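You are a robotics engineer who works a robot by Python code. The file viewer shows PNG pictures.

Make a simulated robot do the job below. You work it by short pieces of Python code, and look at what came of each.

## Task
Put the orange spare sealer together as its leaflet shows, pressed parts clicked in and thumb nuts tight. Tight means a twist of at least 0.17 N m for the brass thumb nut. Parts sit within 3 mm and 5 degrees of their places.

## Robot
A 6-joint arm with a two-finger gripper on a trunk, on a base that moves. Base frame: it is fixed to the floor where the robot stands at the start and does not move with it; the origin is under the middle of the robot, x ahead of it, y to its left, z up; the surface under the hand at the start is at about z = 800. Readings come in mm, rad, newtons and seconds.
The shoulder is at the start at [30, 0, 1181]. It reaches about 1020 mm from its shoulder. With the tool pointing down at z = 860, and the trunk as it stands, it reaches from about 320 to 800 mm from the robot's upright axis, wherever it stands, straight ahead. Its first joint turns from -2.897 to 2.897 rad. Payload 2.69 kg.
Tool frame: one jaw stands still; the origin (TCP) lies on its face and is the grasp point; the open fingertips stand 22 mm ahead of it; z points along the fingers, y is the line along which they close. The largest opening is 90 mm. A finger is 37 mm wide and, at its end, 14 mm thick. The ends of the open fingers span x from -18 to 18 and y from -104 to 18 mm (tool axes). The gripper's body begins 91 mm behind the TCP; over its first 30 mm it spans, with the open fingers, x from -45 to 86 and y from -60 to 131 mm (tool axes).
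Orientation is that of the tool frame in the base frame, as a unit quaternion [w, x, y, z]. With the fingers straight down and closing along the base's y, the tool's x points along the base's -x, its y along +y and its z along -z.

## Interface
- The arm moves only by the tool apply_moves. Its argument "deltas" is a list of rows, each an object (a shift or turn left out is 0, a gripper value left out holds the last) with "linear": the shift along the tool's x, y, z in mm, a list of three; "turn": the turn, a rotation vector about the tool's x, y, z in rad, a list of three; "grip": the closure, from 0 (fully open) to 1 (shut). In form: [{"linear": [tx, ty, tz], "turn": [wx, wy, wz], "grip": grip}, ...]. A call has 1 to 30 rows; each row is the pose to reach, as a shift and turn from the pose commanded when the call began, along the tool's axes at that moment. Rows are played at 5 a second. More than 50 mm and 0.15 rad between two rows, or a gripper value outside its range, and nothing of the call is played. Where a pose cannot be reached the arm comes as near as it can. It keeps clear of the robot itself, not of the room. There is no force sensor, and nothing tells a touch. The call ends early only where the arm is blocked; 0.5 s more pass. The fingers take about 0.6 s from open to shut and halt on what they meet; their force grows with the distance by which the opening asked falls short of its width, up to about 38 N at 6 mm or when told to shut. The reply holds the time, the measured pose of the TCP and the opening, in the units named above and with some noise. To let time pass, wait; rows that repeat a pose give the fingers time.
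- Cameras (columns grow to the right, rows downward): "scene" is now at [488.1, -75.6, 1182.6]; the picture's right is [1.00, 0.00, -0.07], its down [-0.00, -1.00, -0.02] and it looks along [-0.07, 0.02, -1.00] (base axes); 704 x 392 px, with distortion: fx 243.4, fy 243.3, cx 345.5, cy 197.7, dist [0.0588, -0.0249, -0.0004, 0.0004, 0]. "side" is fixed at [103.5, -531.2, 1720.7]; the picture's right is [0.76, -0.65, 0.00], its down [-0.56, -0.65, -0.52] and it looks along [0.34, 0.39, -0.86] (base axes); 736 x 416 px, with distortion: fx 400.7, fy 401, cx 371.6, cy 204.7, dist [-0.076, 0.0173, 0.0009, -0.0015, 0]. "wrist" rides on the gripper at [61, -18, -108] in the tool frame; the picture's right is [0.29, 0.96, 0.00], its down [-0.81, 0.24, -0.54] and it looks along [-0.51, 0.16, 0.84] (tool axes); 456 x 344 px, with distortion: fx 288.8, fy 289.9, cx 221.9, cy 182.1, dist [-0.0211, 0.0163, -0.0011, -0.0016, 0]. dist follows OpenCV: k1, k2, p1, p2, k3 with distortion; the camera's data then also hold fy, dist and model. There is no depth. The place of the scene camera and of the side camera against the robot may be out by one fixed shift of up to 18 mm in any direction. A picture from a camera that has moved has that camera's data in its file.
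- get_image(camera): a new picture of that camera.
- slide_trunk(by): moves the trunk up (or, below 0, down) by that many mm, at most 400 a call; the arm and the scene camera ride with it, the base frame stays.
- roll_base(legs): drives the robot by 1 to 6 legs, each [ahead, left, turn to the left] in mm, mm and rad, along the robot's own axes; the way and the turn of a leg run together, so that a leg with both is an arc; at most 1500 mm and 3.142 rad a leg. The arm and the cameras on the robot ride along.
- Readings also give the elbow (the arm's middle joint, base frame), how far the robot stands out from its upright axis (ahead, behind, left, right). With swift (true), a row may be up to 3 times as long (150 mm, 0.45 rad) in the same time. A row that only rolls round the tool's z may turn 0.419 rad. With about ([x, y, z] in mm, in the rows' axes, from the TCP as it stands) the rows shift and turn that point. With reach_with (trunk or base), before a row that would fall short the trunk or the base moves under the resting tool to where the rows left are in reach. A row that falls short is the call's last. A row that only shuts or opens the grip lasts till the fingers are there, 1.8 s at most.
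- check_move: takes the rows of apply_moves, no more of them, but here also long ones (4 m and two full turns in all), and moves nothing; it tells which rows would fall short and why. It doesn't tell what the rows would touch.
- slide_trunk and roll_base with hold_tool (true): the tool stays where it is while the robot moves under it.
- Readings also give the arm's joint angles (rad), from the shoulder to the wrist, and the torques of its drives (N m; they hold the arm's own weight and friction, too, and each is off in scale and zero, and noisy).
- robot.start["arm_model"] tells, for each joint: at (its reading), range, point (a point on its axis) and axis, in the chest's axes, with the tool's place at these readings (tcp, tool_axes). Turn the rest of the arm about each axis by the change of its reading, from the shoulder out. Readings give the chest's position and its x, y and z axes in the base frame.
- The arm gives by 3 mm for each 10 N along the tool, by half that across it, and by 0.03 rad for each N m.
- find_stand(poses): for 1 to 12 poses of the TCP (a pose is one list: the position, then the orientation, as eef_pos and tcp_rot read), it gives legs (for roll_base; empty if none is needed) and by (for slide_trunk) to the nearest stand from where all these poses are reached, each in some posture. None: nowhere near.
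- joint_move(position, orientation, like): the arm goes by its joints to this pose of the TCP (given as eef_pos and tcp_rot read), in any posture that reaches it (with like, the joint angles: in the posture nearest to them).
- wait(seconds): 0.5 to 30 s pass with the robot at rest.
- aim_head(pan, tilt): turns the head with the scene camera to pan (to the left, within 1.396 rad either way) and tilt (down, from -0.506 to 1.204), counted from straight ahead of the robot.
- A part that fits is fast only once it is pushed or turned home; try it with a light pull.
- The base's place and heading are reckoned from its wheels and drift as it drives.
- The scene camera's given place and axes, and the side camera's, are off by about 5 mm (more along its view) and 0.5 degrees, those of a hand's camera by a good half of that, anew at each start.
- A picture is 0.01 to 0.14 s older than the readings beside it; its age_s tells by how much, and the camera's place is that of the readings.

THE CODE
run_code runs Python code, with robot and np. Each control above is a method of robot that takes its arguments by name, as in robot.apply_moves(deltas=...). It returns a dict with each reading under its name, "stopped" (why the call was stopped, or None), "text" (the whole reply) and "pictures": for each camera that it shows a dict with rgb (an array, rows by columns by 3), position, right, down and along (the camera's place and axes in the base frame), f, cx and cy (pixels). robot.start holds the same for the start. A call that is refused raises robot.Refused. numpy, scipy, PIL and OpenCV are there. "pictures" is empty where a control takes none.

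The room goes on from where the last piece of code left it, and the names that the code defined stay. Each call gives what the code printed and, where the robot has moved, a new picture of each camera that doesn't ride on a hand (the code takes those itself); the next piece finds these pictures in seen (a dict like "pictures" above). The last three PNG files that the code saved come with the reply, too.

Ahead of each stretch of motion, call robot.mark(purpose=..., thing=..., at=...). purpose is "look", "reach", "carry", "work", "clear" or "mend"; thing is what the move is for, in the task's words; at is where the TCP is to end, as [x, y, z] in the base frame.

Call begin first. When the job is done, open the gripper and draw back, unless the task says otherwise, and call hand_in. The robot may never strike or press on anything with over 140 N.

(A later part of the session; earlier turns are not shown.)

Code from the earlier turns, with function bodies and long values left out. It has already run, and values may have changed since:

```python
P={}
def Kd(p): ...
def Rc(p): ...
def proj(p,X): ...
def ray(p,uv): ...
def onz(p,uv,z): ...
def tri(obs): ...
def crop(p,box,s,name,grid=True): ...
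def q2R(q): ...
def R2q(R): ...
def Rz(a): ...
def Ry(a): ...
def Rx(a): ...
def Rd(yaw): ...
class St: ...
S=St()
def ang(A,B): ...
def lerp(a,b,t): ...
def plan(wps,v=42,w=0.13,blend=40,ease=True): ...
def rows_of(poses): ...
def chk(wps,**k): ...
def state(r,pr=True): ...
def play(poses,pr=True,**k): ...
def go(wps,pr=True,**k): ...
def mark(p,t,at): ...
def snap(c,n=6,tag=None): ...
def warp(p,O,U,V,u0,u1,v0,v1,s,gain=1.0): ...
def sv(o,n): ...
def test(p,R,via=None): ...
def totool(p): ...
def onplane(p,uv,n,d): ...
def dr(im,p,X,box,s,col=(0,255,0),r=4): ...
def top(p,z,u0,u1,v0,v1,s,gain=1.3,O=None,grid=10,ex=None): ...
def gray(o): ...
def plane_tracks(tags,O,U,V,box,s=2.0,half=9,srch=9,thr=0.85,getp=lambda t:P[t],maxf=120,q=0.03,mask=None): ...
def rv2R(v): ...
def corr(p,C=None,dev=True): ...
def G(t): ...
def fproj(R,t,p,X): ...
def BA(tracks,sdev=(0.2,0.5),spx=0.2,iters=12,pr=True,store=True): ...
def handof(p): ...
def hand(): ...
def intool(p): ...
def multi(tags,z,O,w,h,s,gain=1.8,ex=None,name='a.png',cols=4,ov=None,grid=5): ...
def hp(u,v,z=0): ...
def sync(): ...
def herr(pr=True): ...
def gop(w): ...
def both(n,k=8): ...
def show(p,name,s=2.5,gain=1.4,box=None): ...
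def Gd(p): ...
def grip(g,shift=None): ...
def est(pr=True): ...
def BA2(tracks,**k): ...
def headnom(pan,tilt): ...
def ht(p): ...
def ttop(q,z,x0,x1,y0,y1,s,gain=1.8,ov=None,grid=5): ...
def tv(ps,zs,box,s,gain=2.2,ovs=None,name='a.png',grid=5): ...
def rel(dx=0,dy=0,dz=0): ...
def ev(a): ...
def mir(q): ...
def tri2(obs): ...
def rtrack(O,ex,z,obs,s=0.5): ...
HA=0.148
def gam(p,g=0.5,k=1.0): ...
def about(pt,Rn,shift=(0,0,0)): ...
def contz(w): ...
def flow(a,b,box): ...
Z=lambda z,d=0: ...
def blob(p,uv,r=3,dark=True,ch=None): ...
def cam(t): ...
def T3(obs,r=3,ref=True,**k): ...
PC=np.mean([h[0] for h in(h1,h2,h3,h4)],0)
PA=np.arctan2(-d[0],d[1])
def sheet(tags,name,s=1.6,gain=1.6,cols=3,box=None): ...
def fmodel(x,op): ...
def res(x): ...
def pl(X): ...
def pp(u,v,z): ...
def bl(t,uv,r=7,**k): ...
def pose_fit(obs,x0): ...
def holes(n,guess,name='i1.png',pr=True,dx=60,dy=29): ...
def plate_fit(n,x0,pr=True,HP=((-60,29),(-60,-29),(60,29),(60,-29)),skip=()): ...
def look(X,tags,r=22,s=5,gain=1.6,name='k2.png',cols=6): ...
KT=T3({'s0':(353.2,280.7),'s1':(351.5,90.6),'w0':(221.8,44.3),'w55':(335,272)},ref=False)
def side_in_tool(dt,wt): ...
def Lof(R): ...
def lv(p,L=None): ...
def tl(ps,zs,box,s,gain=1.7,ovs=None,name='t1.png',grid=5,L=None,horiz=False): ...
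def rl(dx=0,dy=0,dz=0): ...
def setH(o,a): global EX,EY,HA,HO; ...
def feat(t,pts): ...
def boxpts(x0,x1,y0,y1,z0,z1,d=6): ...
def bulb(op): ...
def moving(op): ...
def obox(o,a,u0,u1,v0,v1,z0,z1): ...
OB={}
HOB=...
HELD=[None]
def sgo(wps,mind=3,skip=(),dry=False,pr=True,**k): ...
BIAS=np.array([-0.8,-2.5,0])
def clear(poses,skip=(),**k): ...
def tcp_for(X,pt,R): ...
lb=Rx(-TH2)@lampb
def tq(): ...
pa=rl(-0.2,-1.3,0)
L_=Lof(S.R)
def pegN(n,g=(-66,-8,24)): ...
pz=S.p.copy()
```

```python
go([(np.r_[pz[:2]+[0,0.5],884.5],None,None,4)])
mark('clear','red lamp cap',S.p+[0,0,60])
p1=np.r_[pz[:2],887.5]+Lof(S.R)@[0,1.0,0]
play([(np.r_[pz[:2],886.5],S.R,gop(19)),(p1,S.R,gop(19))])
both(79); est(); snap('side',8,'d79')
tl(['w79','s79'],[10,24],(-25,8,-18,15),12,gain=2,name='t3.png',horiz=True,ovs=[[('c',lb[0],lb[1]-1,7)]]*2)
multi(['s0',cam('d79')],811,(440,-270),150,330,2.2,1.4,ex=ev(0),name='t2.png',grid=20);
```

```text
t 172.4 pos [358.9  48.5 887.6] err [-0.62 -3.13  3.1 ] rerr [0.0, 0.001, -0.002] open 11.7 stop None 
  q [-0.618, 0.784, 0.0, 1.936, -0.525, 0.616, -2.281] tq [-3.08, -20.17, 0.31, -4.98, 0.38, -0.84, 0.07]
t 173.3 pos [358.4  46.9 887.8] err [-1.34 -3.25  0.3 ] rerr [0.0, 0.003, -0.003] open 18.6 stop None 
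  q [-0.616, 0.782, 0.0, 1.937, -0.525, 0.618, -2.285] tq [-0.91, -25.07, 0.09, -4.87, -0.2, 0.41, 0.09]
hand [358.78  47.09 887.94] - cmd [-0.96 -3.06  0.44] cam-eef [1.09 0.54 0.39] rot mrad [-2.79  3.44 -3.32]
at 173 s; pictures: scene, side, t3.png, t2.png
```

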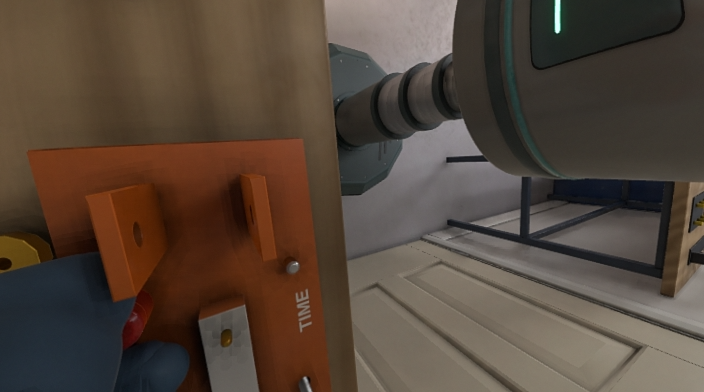

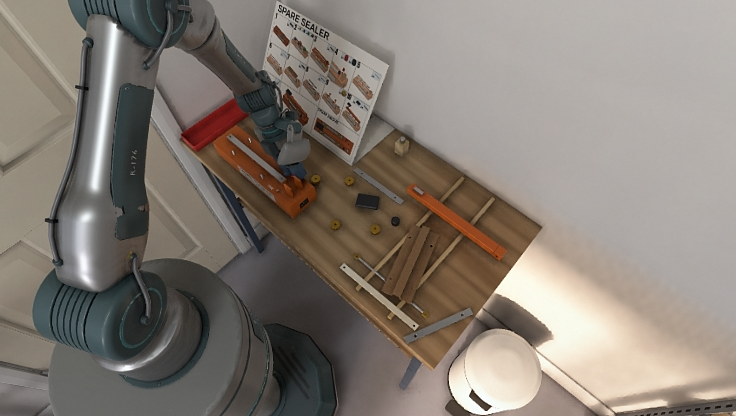

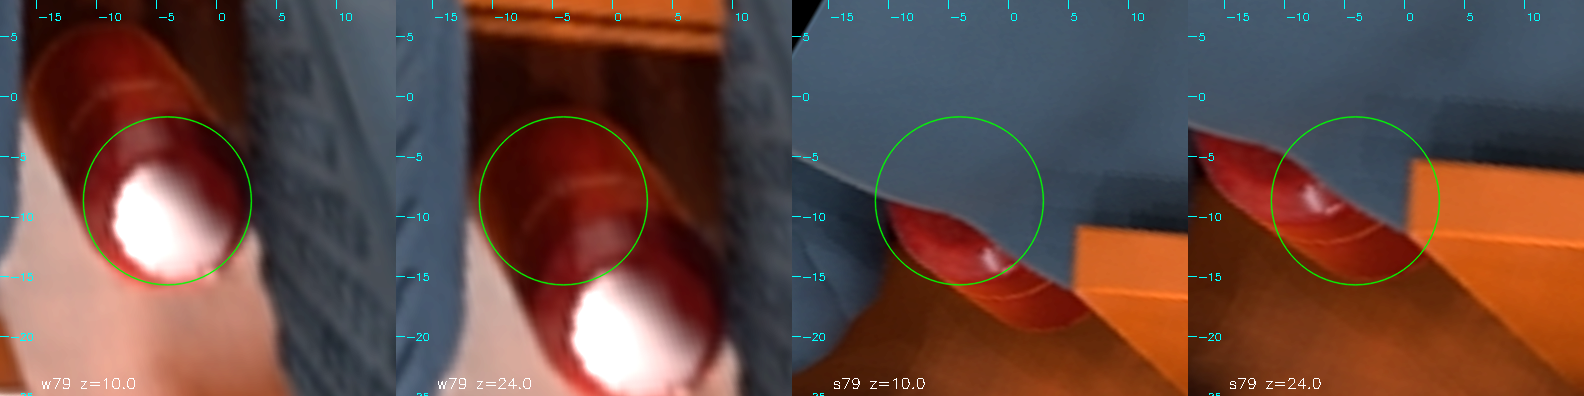

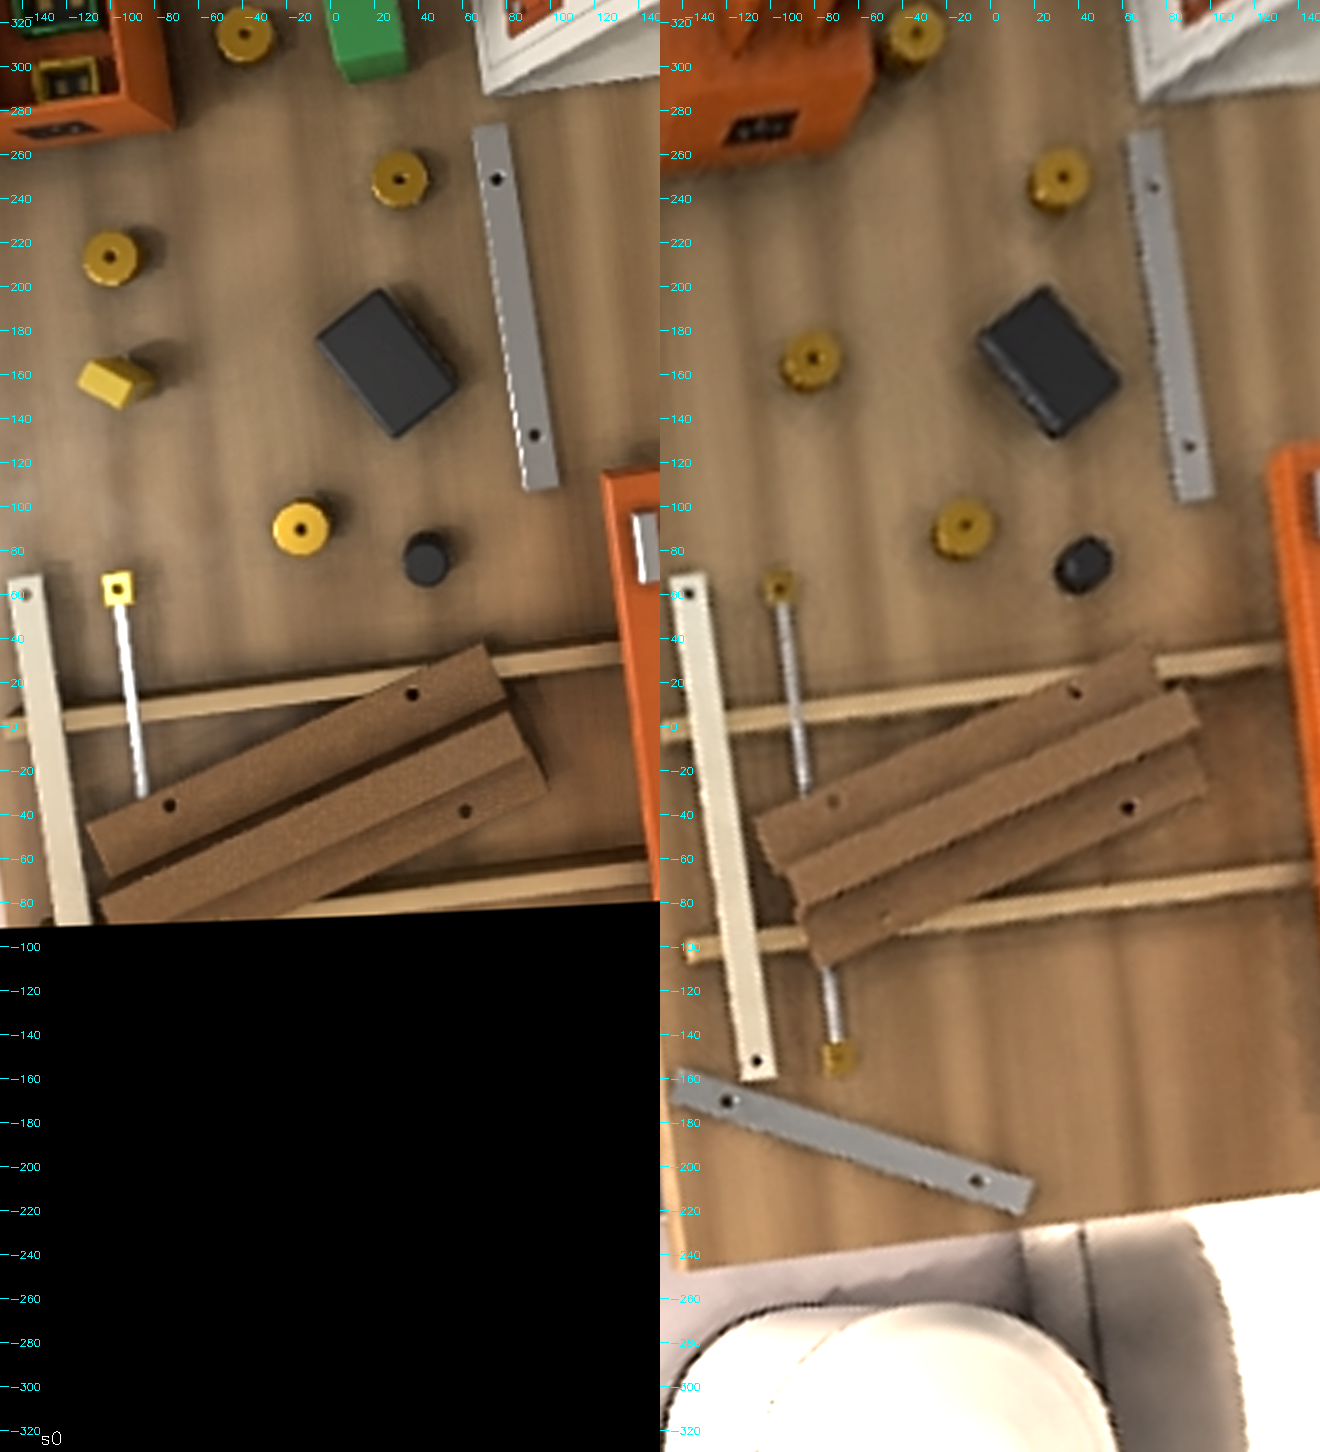

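```python
HELD[0]=None; HOB['lamp']=(22,36,-132,-118,864,878); HOB.pop('pegF')
NUT=[np.array(a) for a in[(401.4,44.5),(471.4,-21.4),(359.5,-102.7),(426.4,-180.5)]]
for i,n in enumerate(NUT): OB['nut%d'%i]=obox(n,0,-12.5,12.5,-12.5,12.5,801,813)
OB['pad']=obox((466,-105),0.66,-19,19,-28,28,801,820)
OB['cover']=obox((434,-307),0.435,-100,100,-37,37,801,815); OB['coverhat']=obox((434,-307),0.435,-100,100,-12,12,801,830)
OB['clamp1']=obox((524.3,-79.5),0.143,-8,8,-84,84,801,807); OB['clamp2']=obox((377,-459),-0.31,-84,84,-8,8,801,807)
OB['bat1']=obox(PC,PA,-380,48,27,35,801,810); OB['bat2']=obox(PC,PA,-380,48,-72,-64,801,810)
TH=0.175
Lk=Rd(2.7); Rk=Lk@Rx(-TH)
# pad plane at the height of the knob's top edge: y = 22 sin - 10 tan
yk=22*np.sin(TH)-10*np.tan(TH)-10.5
gk=np.r_[KT[0][:2],801.5+1.5+22*np.cos(TH)]-Lk@np.array([8,yk,0])-BIAS; print(yk,gk)
p0=S.p.copy()
wps=[(p0+[1,0,50],None,None,22),(np.array([425,-75,935.]),Rk,gop(28)),(gk+Lk@[0,4,-50],Rk,gop(28)),(gk+Lk@[0,2.5,-17],Rk,gop(28),18)]
mark('reach','black knob',gk)
if sgo(wps,blend=22,mind=1.5,skip=[('fixed','lamp'),('moving','lamp'),('fixed','housing'),('moving','housing')]):
    both(80); est()
    tl(['w80','s80'],[26.5,40],(-15,30,-35,15),9,gain=2.6,name='t1.png',horiz=True,ovs=[[('c',8,yk-2.5,10.5)]]*2)
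```

```text
-8.437707144226707 [ 473.46 -196.13  824.66]
clearance: ['fixed/brkF 3.1 @1/13', 'moving/rail 6.0 @1/13', 'moving/rpeg- 11.6 @1/13', 'moving/pad 14.8 @13/13', 'moving/table 16.0 @13/13', 'fixed/nut3 16.8 @13/13']
13 rows; every row is in reach
t 176.9 pos [ 472.  -201.   840.8] err [-0.39 -2.61 -0.86] rerr [0.004, -0.001, 0.0] open 27.6 stop None 
  q [-0.01, 0.927, 0.0, 1.738, -0.288, 0.565, -2.436] tq [-1.37, -27.47, -0.01, -5.93, -0.11, 0.4, 0.12]
hand [ 472.58 -200.66  841.01] - cmd [ 0.18 -2.28 -0.66] cam-eef [1.64 0.96 0.59] rot mrad [ 5.74 -4.3  -0.46]
at 177 s; pictures: scene, side, t1.png
```

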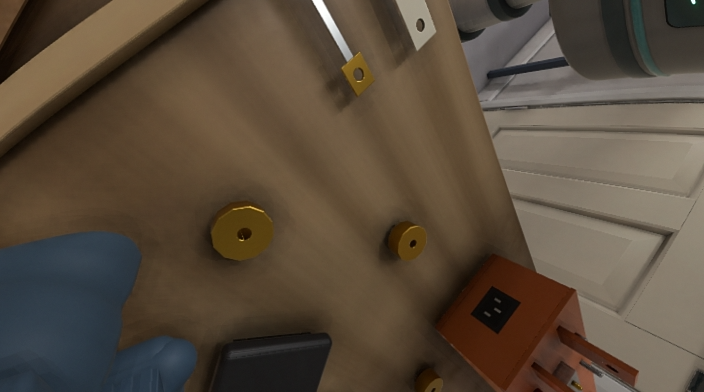

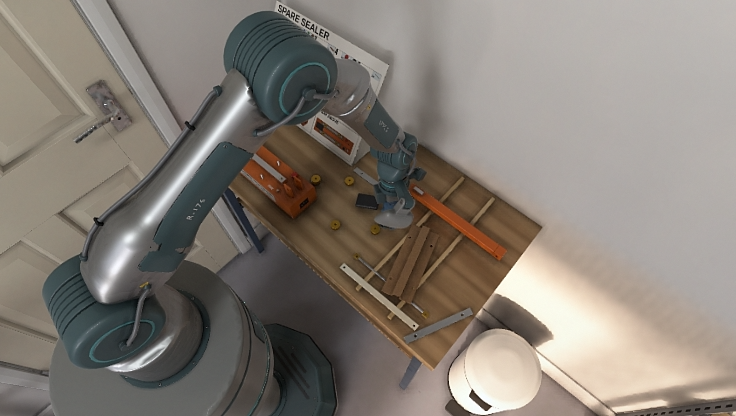

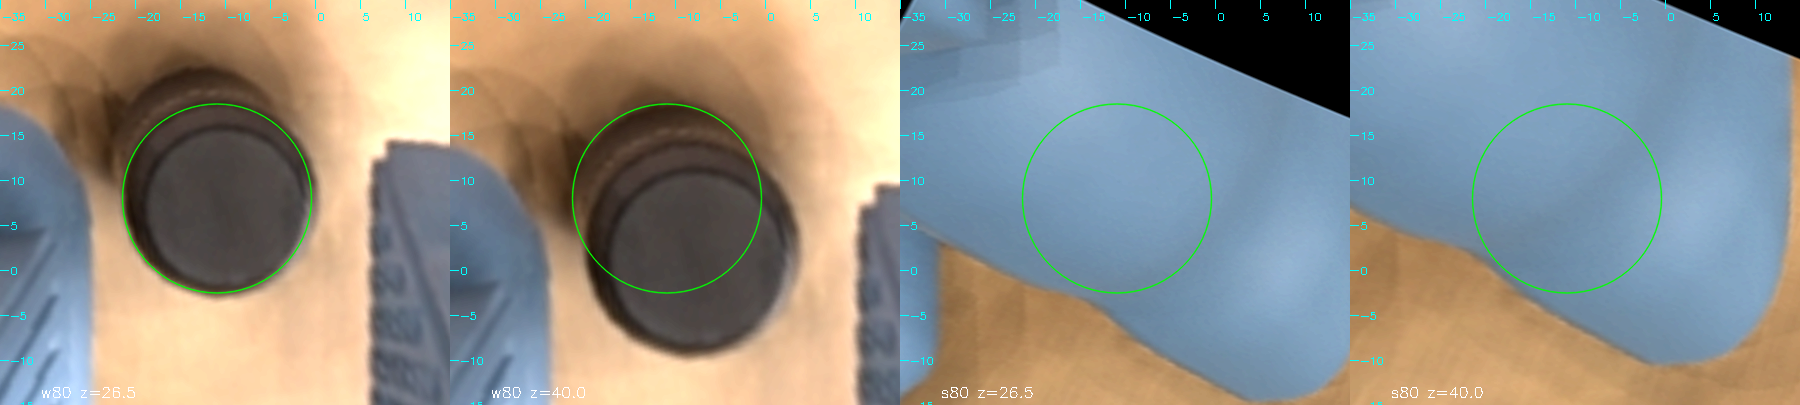

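```python
p1=rl(-0.3,-2.3,16.3)
go([(rl(-0.3,-0.7,12),None,None,10),(rl(-0.3,-1.6,16.3),None,None,6)],blend=3,pr=False)
play([(p1,S.R,gop(24.5)),(p1,S.R,gop(20)),(p1,S.R,gop(16)),(p1,S.R,1.0)])
both(81); est()
tl(['w81'],[9.7,11.7,23.2],(-15,30,-35,15),10,gain=3.5,name='t1.png',horiz=True,ovs=[[('c',8,yk,8.3)],[('c',8,yk,10.5)],[('c',8,yk,10.5)]])
```

```text
t 179.5 pos [ 470.5 -198.8  825.6] err [-2.61 -2.62  0.24] rerr [0.005, 0.001, -0.002] open 19.4 stop None 
  q [-0.016, 0.962, 0.0, 1.724, -0.295, 0.552, -2.423] tq [-1.01, -27.35, 0.57, -5.25, -0.16, 0.39, 0.07]
hand [ 470.84 -198.93  825.36] - cmd [-2.27 -2.75  0.  ] cam-eef [ 0.97 -0.36 -0.67] rot mrad [ 3.21  0.21 -2.38]
at 180 s; pictures: scene, side, t1.png
```

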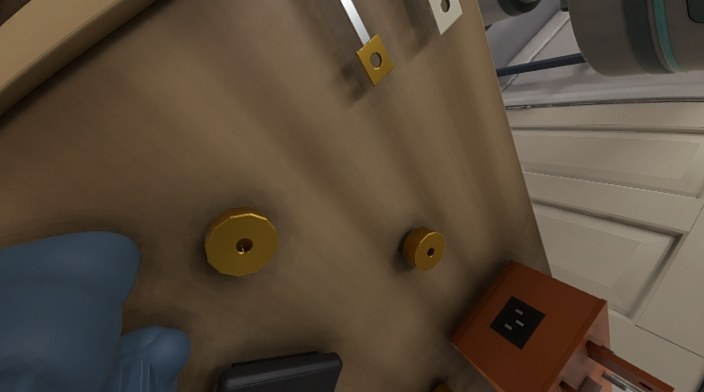

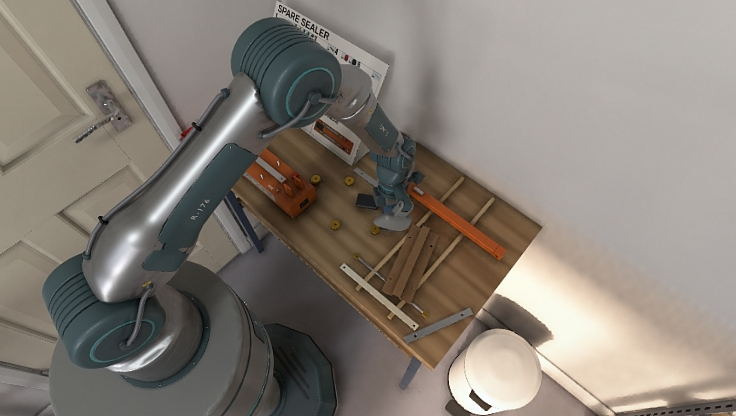

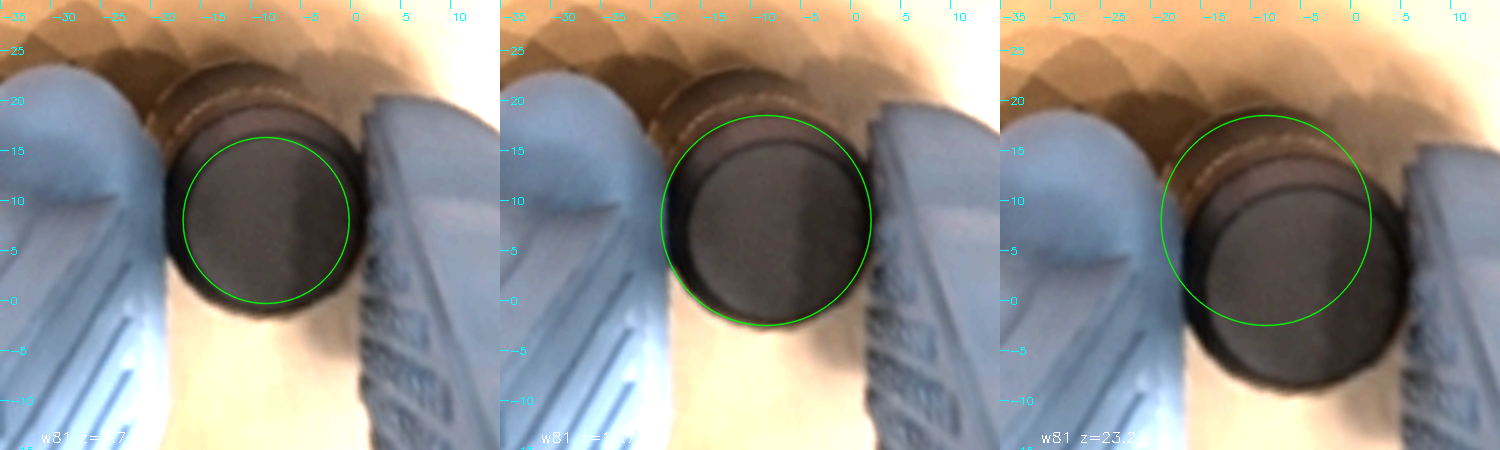

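```python
kb=np.array([8.3,-8.3,23.7]); knobb=Rx(TH)@kb
HELD[0]=knobb+boxpts(-9,9,-9,9,-13.5,0,4.5)@Rx(TH).T
Lt=Rd(np.pi+HA-0.14); Rt=Lt@Rx(-TH)
pre=tcp_for(hp(-29,-125,890)-Lt@np.array([10,2,0]),knobb,Rt); fin=tcp_for(hp(-29,-125,864),knobb,Rt)
mark('carry','black knob',fin)
wps=[(S.p+[-3,3,50],None,None,22),(np.array([345,-50,945.]),Rt,None),(pre+[0,-5,32],Rt,None),(pre,Rt,None,16)]
if sgo(wps,blend=25,skip=[('held','table'),('fixed','table'),('moving','table')]):
    both(82); est()
    show(P['w82'],'h1.png',2.5,1.6); show(P['s82'],'h2.png',2,1.6)
    tl(['w82'],[9.7,23.7,42.5,50],(-10,30,-30,10),11,gain=2,name='t1.png',horiz=True,ovs=[[('c',8,-8,8.3)],[('c',8.3,-8.3,10.5)],[],[]])
```

```text
clearance: ['fixed/brkN 13.8 @12/13', 'moving/pad 14.0 @1/13', 'fixed/nut3 14.0 @1/13', 'held/brkN 14.2 @11/13', 'fixed/bat1 17.2 @1/13', 'fixed/cover 17.9 @1/13']
13 rows; every row is in reach
t 183.1 pos [274.3  35.4 913.9] err [-0.86 -1.94  0.2 ] rerr [0.001, -0.005, -0.001] open 19.4 stop None 
  q [-0.623, 0.607, 0.0, 2.208, -0.33, 0.445, -2.203] tq [-0.97, -21.68, 0.58, -4.69, -0.17, 0.29, 0.01]
hand [274.18  35.53 913.72] - cmd [-0.98 -1.81  0.02] cam-eef [-0.34  0.38 -0.52] rot mrad [ 2.79 -2.57 -1.84]
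at 183 s; pictures: scene, side, h1.png, h2.png, t1.png
```

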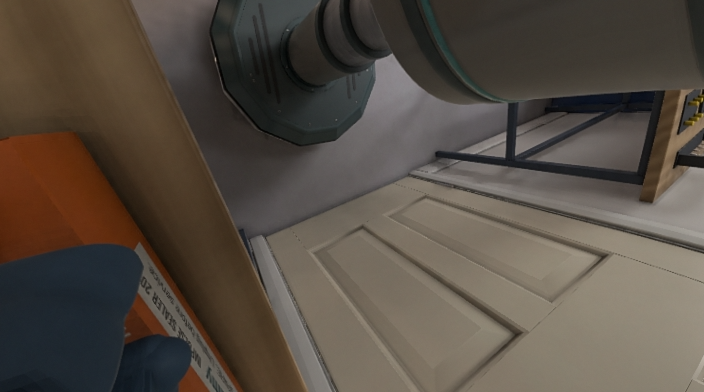

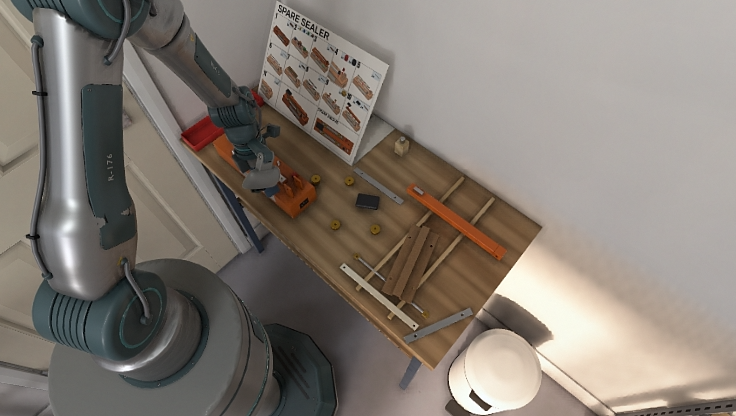

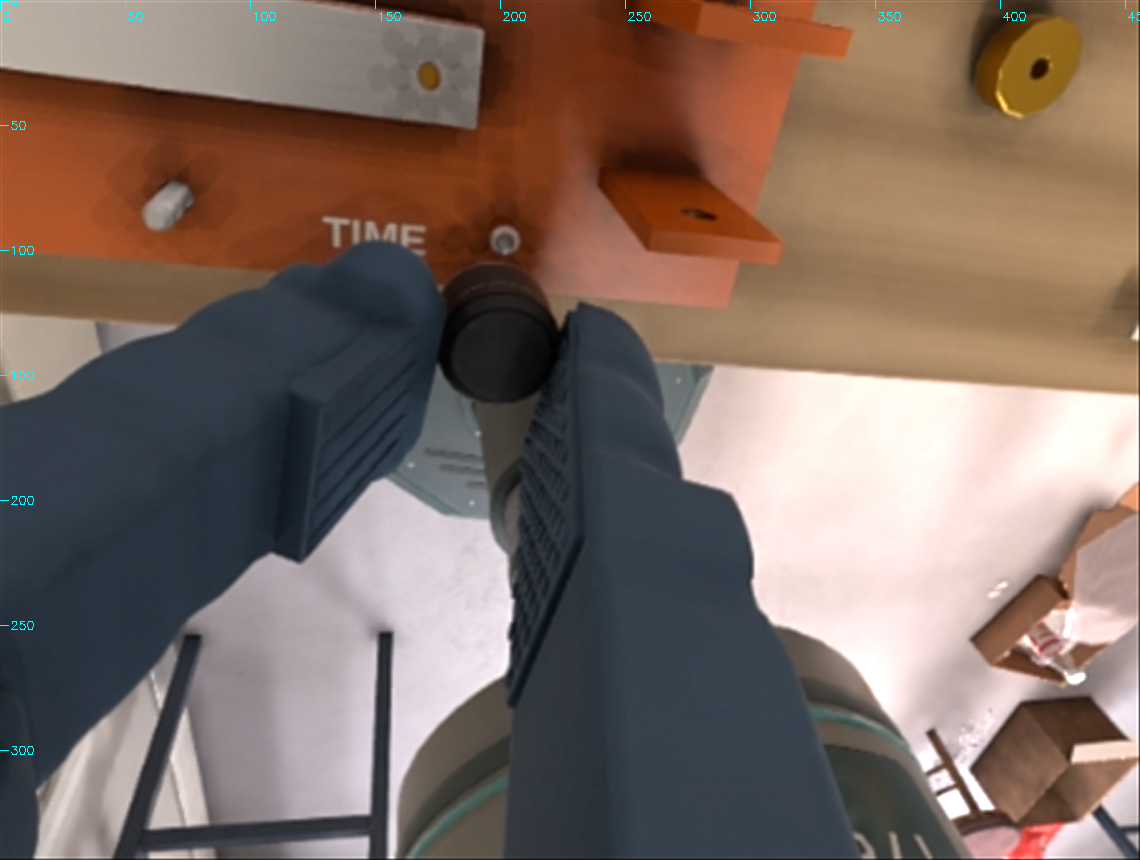

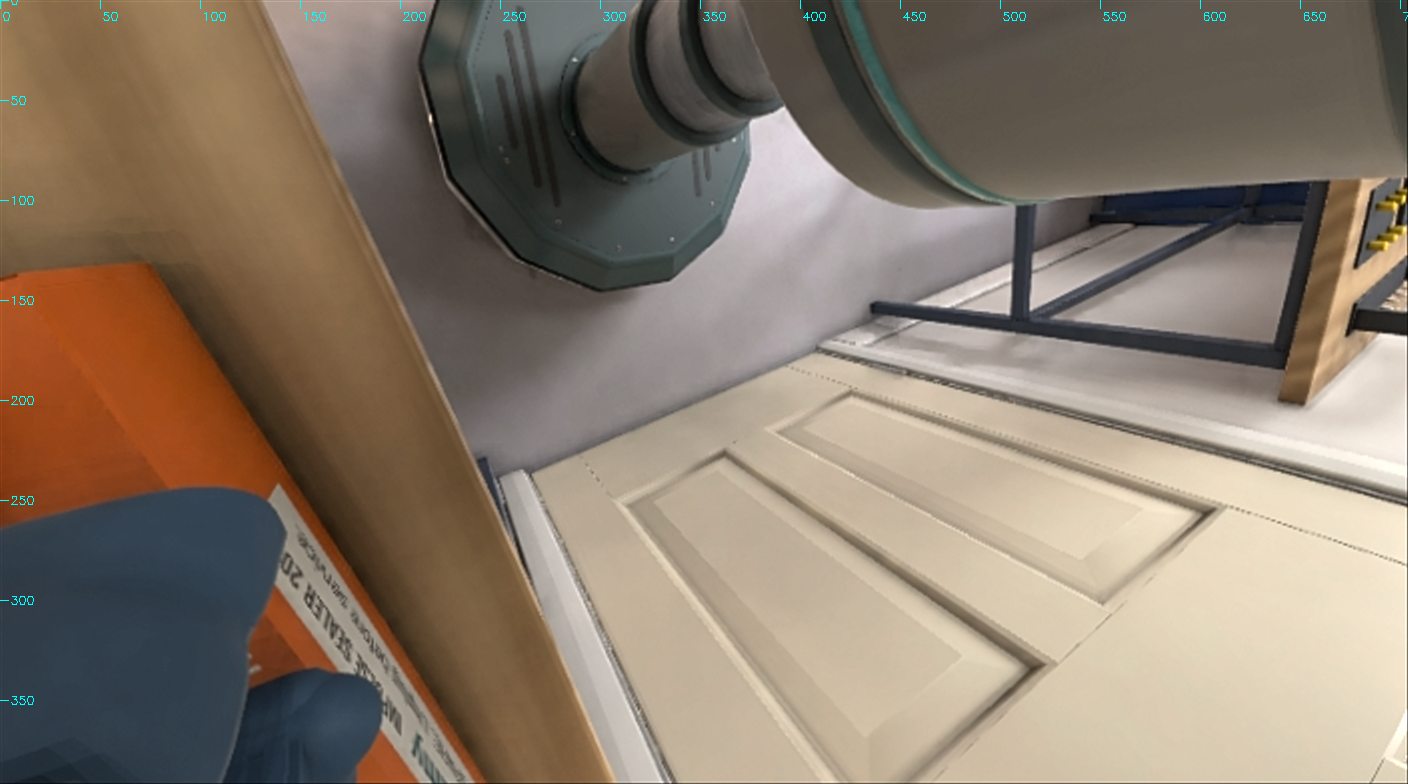

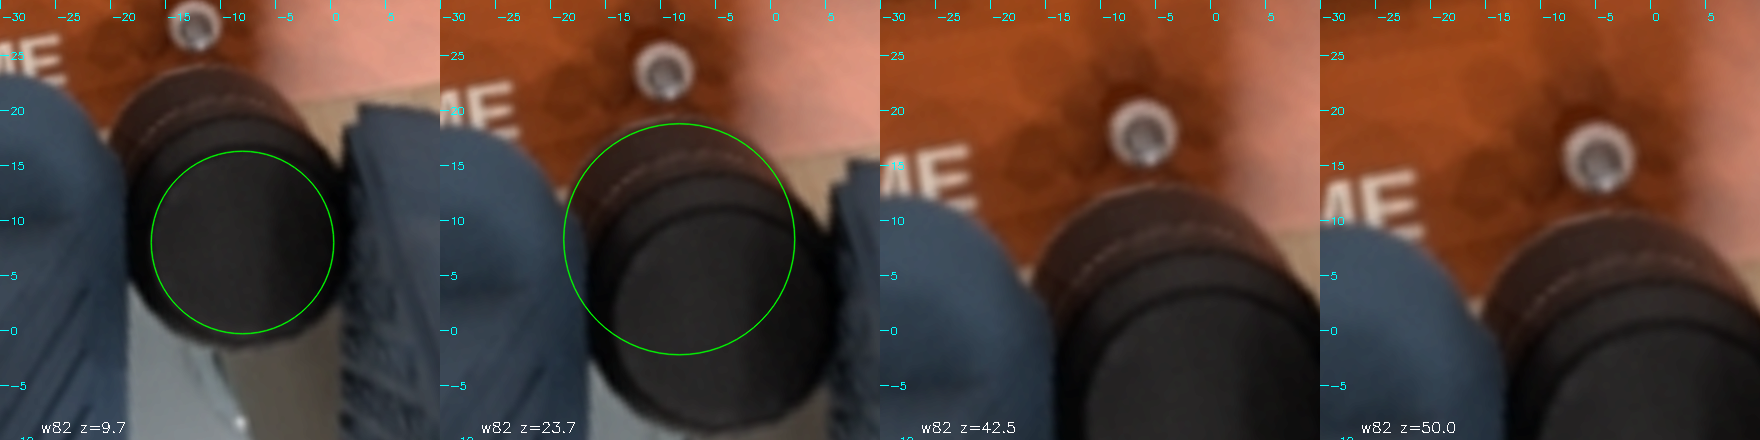

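```python
def rpeg(n,g):
    q=lv(P['w%s'%n]); uv=blob(q,proj(q,g)[0],8,dark=True,ch=(0,0,1)); return onz(q,uv,g[2])[0]
z82=913.7
a=rpeg(82,(44,-27,z82-878.5)); print(a)
go([(rl(8,1.8,7),None,None,10),(rl(9.4,2.05,16),None,None,6)],blend=4)
both(83); m,_=est()
b=rpeg(83,a+[-9.4,-2,m[2]-z82]); print(b,b-a)
tl(['w82'],[z82-864],(0,60,-80,50),6,name='t1.png'); tl(['w83'],[m[2]-864],(-9.4,50.6,-82.05,47.95),6,name='t2.png')
```

```text
[ 44.16 -26.96  35.2 ]
t 184.2 pos [283.9  33.4 898.2] err [-0.64 -1.83  0.5 ] rerr [0.001, -0.005, -0.001] open 19.4 stop None 
  q [-0.606, 0.653, 0.0, 2.183, -0.351, 0.424, -2.197] tq [-0.31, -21.91, 0.65, -4.25, 0.04, 0.28, -0.05]
hand [284.34  33.66 898.49] - cmd [-0.2  -1.57  0.79] cam-eef [1.27 0.74 0.84] rot mrad [ 2.77 -1.54 -1.25]
[ 34.57 -29.33  19.99] [ -9.59  -2.38 -15.21]
at 184 s; pictures: scene, side, t1.png, t2.png
```

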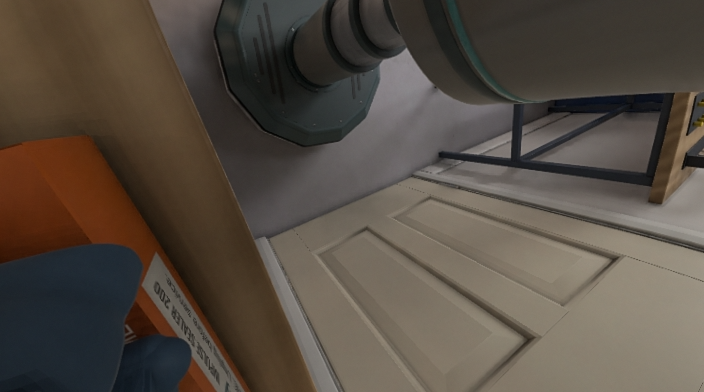

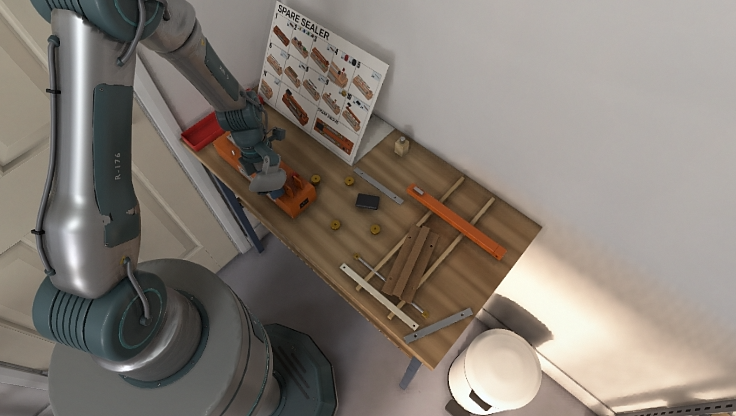

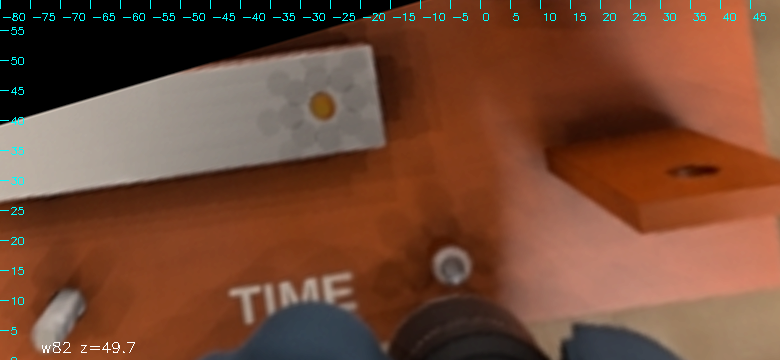

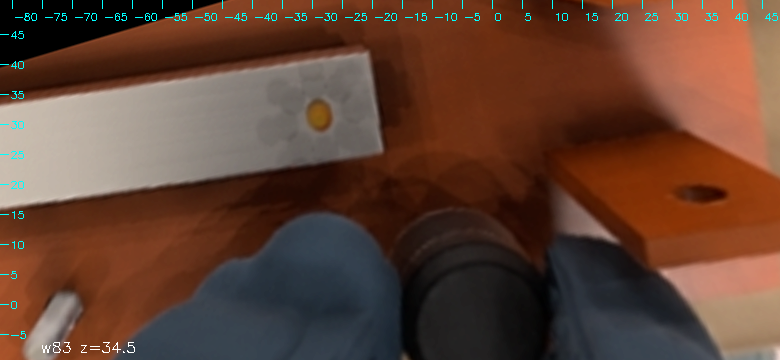

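```python
mark('work','black knob',rl(0,0,11))
pa=rl(-0.1,-0.3,0)
go([(pa+[0,0,-6.5],None,None,2.5)],ease=False)
both(84); m,_=est()
b=rpeg(84,a+[-9.4,-2,m[2]-z82]); print(b,b-a)
```

```text
t 185.3 pos [283.1  33.3 892.6] err [-1.35 -2.23  1.4 ] rerr [0.001, -0.005, -0.001] open 19.4 stop None 
  q [-0.606, 0.667, 0.0, 2.183, -0.361, 0.412, -2.185] tq [-1.08, -21.48, 0.09, -3.5, -0.16, 0.21, 0.1]
hand [283.85  33.13 892.78] - cmd [-0.59 -2.4   1.58] cam-eef [ 2.15 -0.49  0.51] rot mrad [ 2.43 -2.31 -1.3 ]
[ 34.92 -29.33  14.28] [ -9.25  -2.37 -20.92]
at 185 s; pictures: scene, side
```

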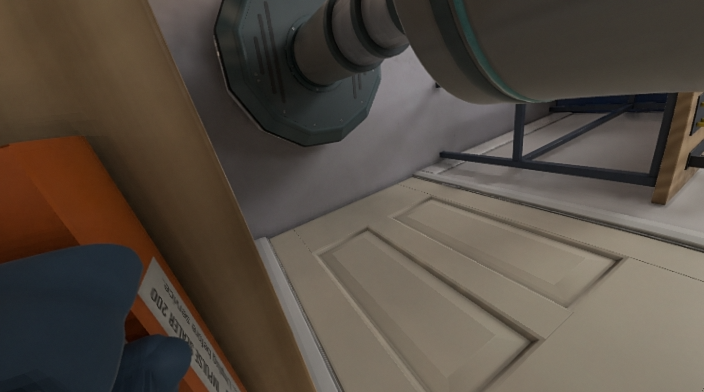

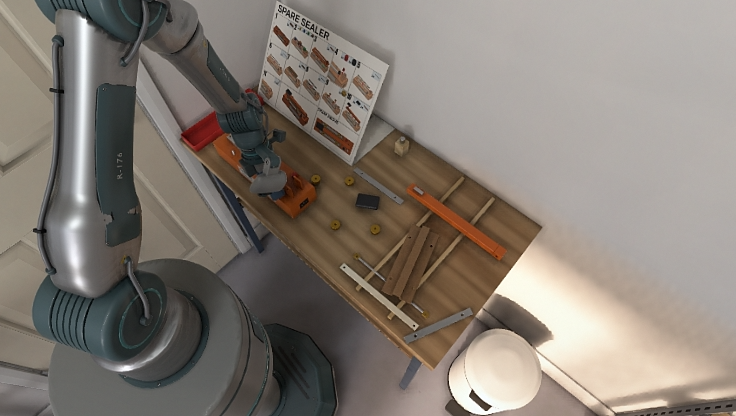

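```python
pz=S.p.copy()
go([(np.r_[pz[:2],878.5],None,None,3)]); both(85); est()
go([(np.r_[pz[:2],889.6],None,None,4)]); both(86); est()
for b in [(130,20,200,70),(250,70,310,140)]: print(flow('w85','w86',b))
tl(['w84','w85','w86'],[23.7],(-10,55,-50,45),6,gain=2,name='t1.png',horiz=True,ovs=[[('c',8.5,-8.3,10.5)]])
```

```text
t 186.6 pos [283.8  33.1 887.8] err [-0.65 -2.43  9.3 ] rerr [0.005, -0.009, -0.001] open 19.4 stop None 
  q [-0.609, 0.681, 0.0, 2.18, -0.379, 0.398, -2.166] tq [-0.87, -13.07, 0.36, -2.12, 0.28, -1.06, -0.07]
hand [283.82  33.52 888.12] - cmd [-0.62 -2.01  9.62] cam-eef [0.06 1.21 0.93] rot mrad [  5.13 -10.26  -1.59]
t 187.7 pos [283.8  34.  889.6] err [-0.65 -1.53  0.  ] rerr [0.001, -0.001, -0.001] open 19.4 stop None 
  q [-0.609, 0.675, 0.0, 2.18, -0.367, 0.408, -2.178] tq [-0.58, -23.01, 0.29, -3.13, -0.02, 0.18, 0.08]
hand [284.15  33.98 889.42] - cmd [-0.3  -1.55 -0.18] cam-eef [ 1.   -0.04 -0.52] rot mrad [-0.06 -0.93 -1.35]
[-0.05  0.12]
[-0.04  0.09]
at 188 s; pictures: scene, side, t1.png
```

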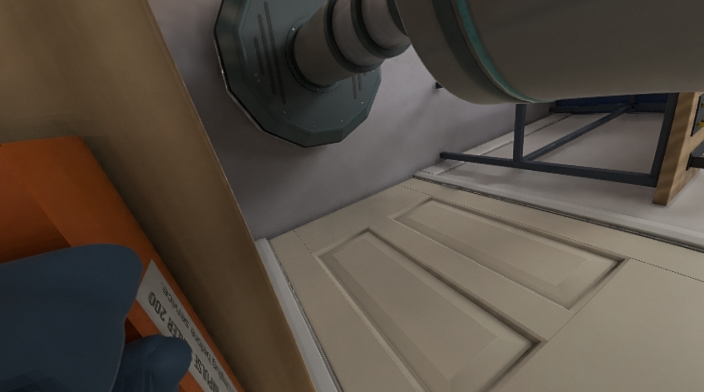

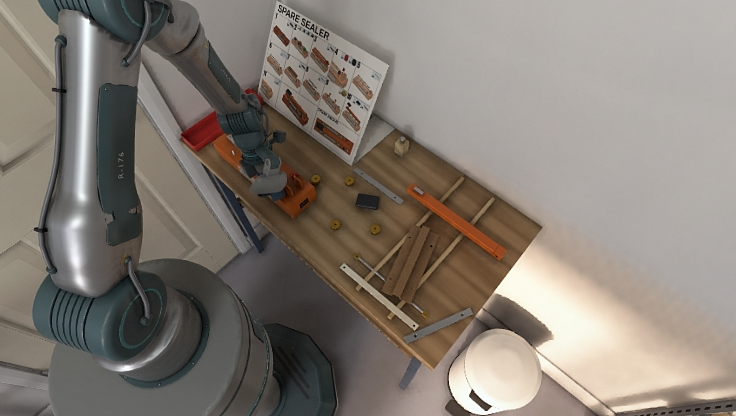

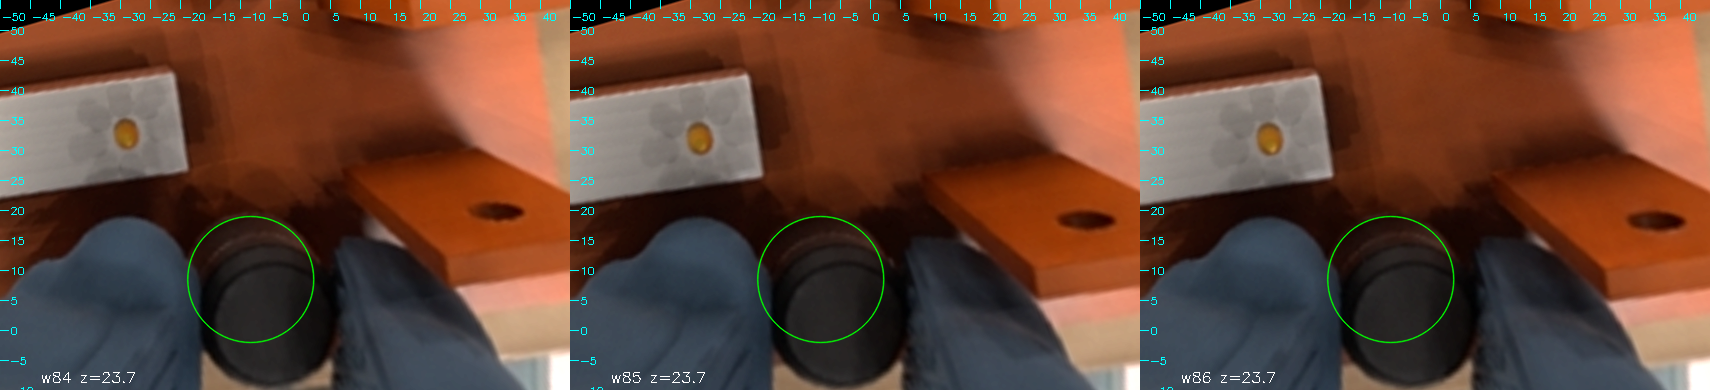

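```python
go([(np.r_[pz[:2],884.5],None,None,4)],pr=False)
mark('clear','black knob',S.p+[0,0,60])
p1=np.r_[pz[:2],887.5]+Lof(S.R)@[0,1.0,0]
play([(np.r_[pz[:2],886.5],S.R,gop(26)),(p1,S.R,gop(26))])
HELD[0]=None; HOB['knob']=(-39.5,-18.5,-135.5,-114.5,864,878); HOB.pop('pegN')
both(87); snap('side',8,'d87')
tags=['s0','s1','w0','w55','w57','w58','w73','s80','d87']
def vis(X,tags=None,m=8):
    o=[]
    for t in tags or P:
        if t in('scene','side','wrist'): continue
        q=cam(t); d=np.array(X)-q['position']; uv=proj(q,X)[0]; h,w=q['rgb'].shape[:2]
        if m<uv[0]<w-m and m<uv[1]<h-m and d@q['along']>0.45*np.linalg.norm(d): o.append((round(np.linalg.norm(d)),t))
    return sorted(o)
print(vis([477,-255,811])); print(vis([367,-306,811]))
multi(['s0','s1','w0','w55','w58','d87'],811.5,(434,-307),125,60,3.6,1.6,ex=ev(0.435),name='t2.png',grid=10,cols=2);
```

```text
t 189.2 pos [284.4  33.1 887.4] err [-0.04 -1.43 -0.1 ] rerr [0.003, -0.001, 0.001] open 25.5 stop None 
  q [-0.606, 0.677, 0.0, 2.182, -0.367, 0.403, -2.182] tq [-1.52, -22.16, 0.57, -3.66, 0.13, 0.18, -0.05]
[(146, 'w81'), (160, 'w80'), (234, 'w58'), (237, 'w59'), (258, 'w60'), (265, 'w55'), (392, 's1'), (413, 's0'), (431, 'w0'), (440, 's2'), (1016, 'd0'), (1016, 'd10'), (1016, 'd12'), (1016, 'd5'), (1016, 'd54'), (1016, 'd6'), (1016, 'd64'), (1016, 'd65'), (1016, 'd68'), (1016, 'd7'), (1016, 'd79'), (1016, 'd87')]
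[(237, 'w81'), (247, 'w80'), (430, 's1'), (451, 'w79'), (452, 'w77'), (453, 'w77b'), (453, 'w78'), (454, 'w75'), (455, 'w74'), (455, 'w76'), (456, 's0'), (473, 'w73'), (969, 'd0'), (969, 'd10'), (969, 'd12'), (969, 'd5'), (969, 'd54'), (969, 'd6'), (969, 'd64'), (969, 'd65'), (969, 'd68'), (969, 'd7'), (969, 'd79'), (969, 'd87')]
at 189 s; pictures: scene, side, t2.png
```

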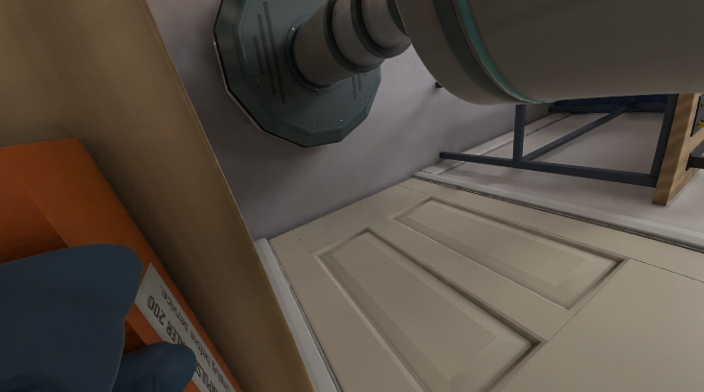

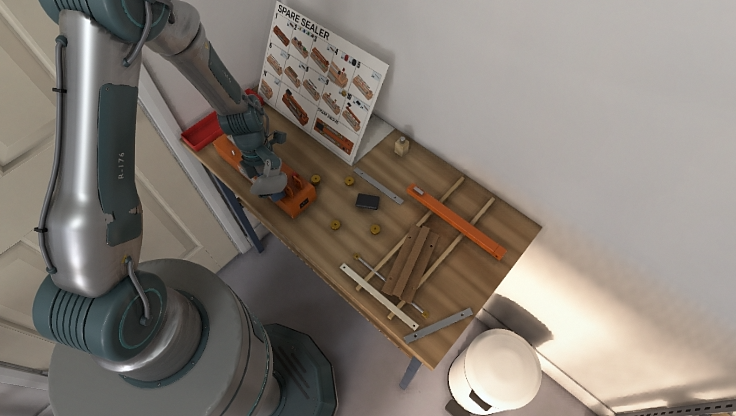

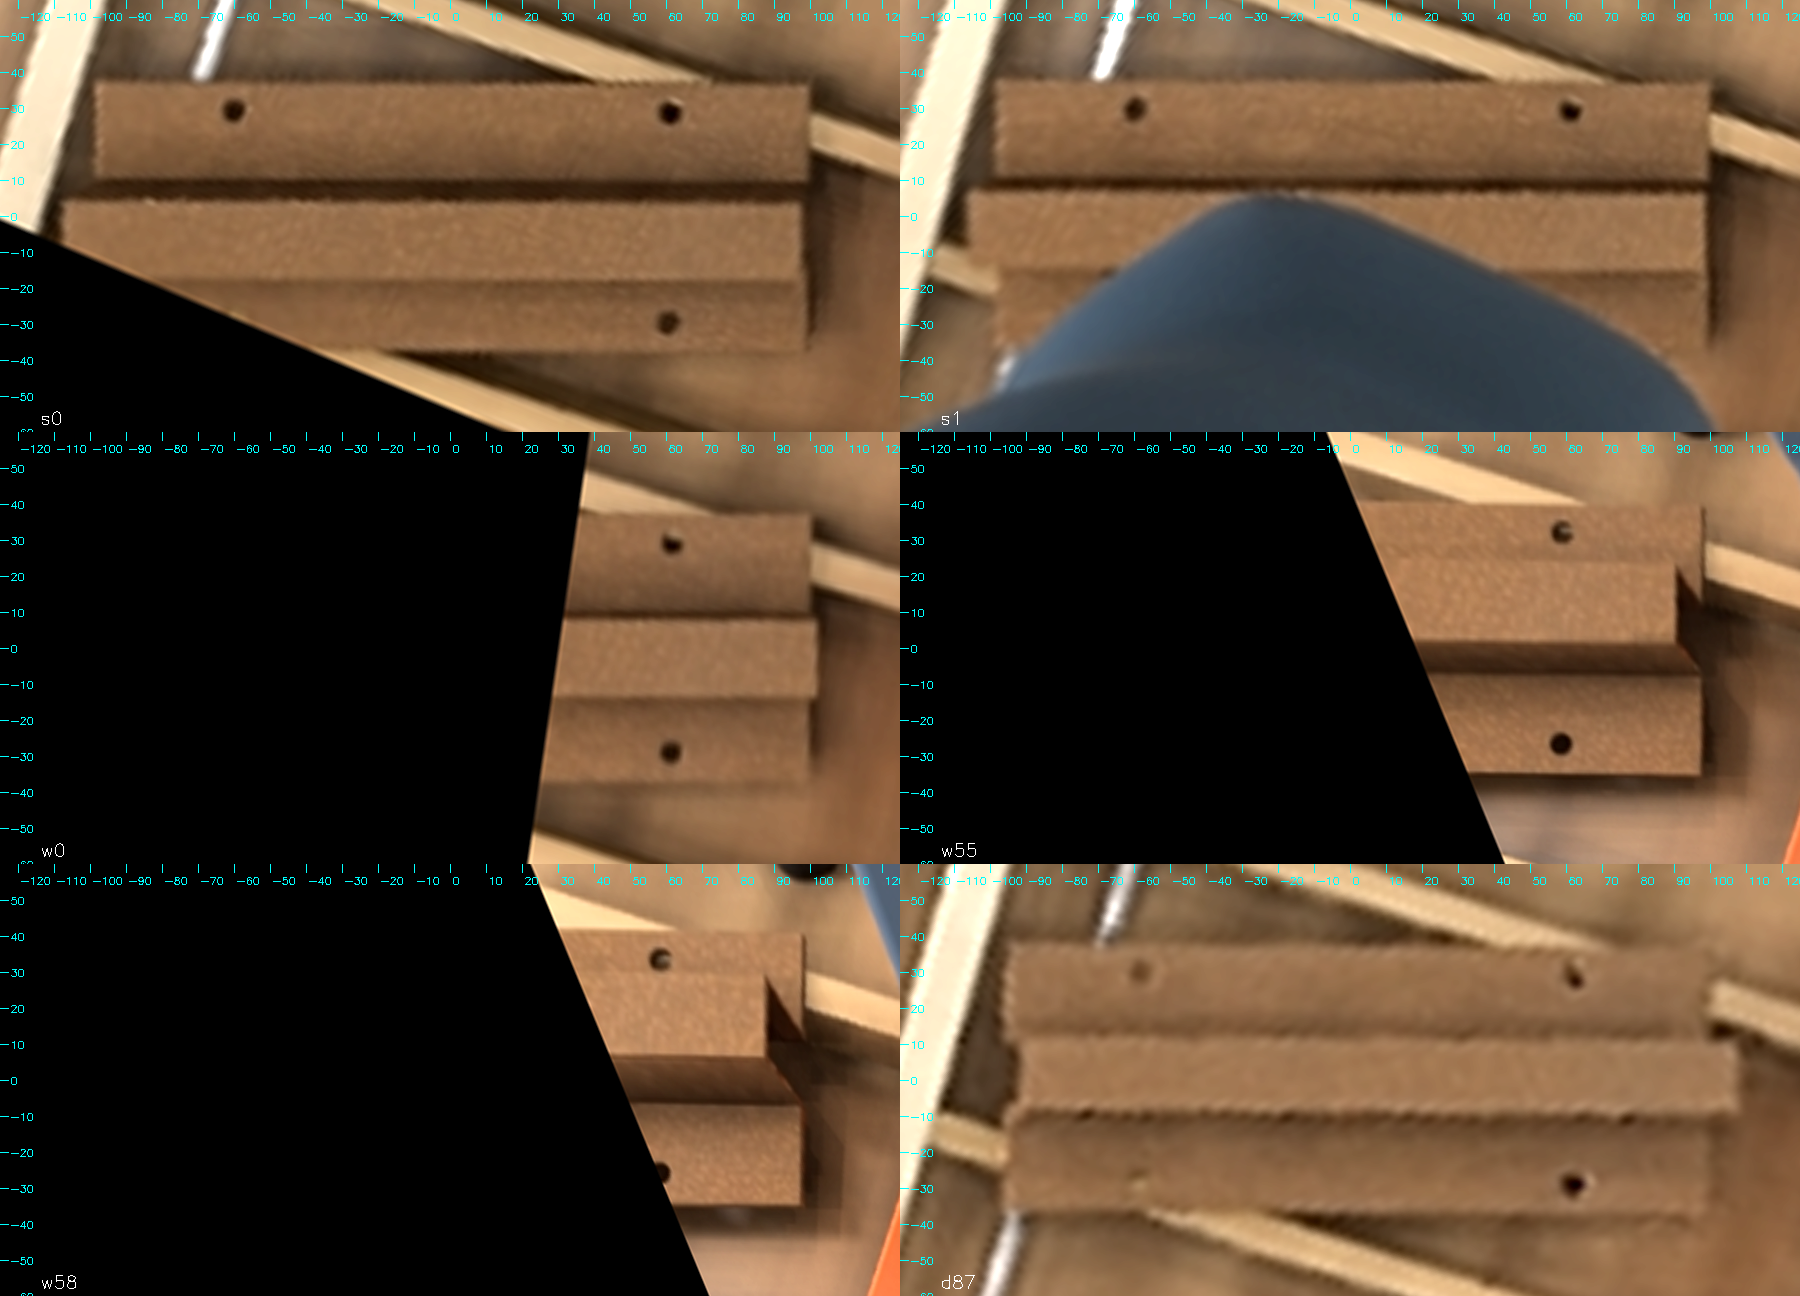

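```python
Lc=Rd(0.433); Rc_=Lc@Rx(-TH)
yk=22*np.sin(TH)-12*np.tan(TH)-10.5
gc=np.array([434.5,-306.7,812.5+1.5+22*np.cos(TH)])-Lc@np.array([0,yk,0])-BIAS
p0=S.p.copy()
wps=[(p0+[-1,0,55],None,None,22),(np.array([400,-235,935.]),Rc_,gop(30)),(gc+Lc@[0,4,-50],Rc_,gop(30)),(gc+Lc@[0,3,-20],Rc_,gop(30),18)]
mark('reach','brown cover',gc)
if sgo(wps,blend=22,w=0.148,mind=1.5,skip=[('fixed','knob'),('moving','knob'),('fixed','housing'),('moving','housing')]):
    both(88); est()
    tl(['w88','s88'],[29,43],(-110,60,-60,40),4.5,gain=1.8,name='t1.png',horiz=True,grid=10)
```

```text
clearance: ['fixed/brkN 4.6 @3/25', 'fixed/coverhat 5.4 @25/25', 'moving/rail 5.9 @1/25', 'moving/coverhat 9.5 @25/25', 'moving/rpeg- 11.3 @1/25', 'moving/brkN 13.2 @6/25']
25 rows; every row is in reach
t 195.3 pos [ 430.1 -296.8  854.5] err [-0.25 -3.3  -1.16] rerr [0.003, -0.001, -0.002] open 29.7 stop None 
  q [0.309, 0.878, 0.0, 1.806, 0.241, 0.588, -0.948] tq [-0.97, -27.32, 0.21, -5.18, -0.05, 0.22, 0.09]
hand [ 429.52 -296.95  854.69] - cmd [-0.84 -3.45 -0.98] cam-eef [-1.67 -0.42  0.53] rot mrad [ 3.7   3.02 -1.98]
at 195 s; pictures: scene, side, t1.png
```

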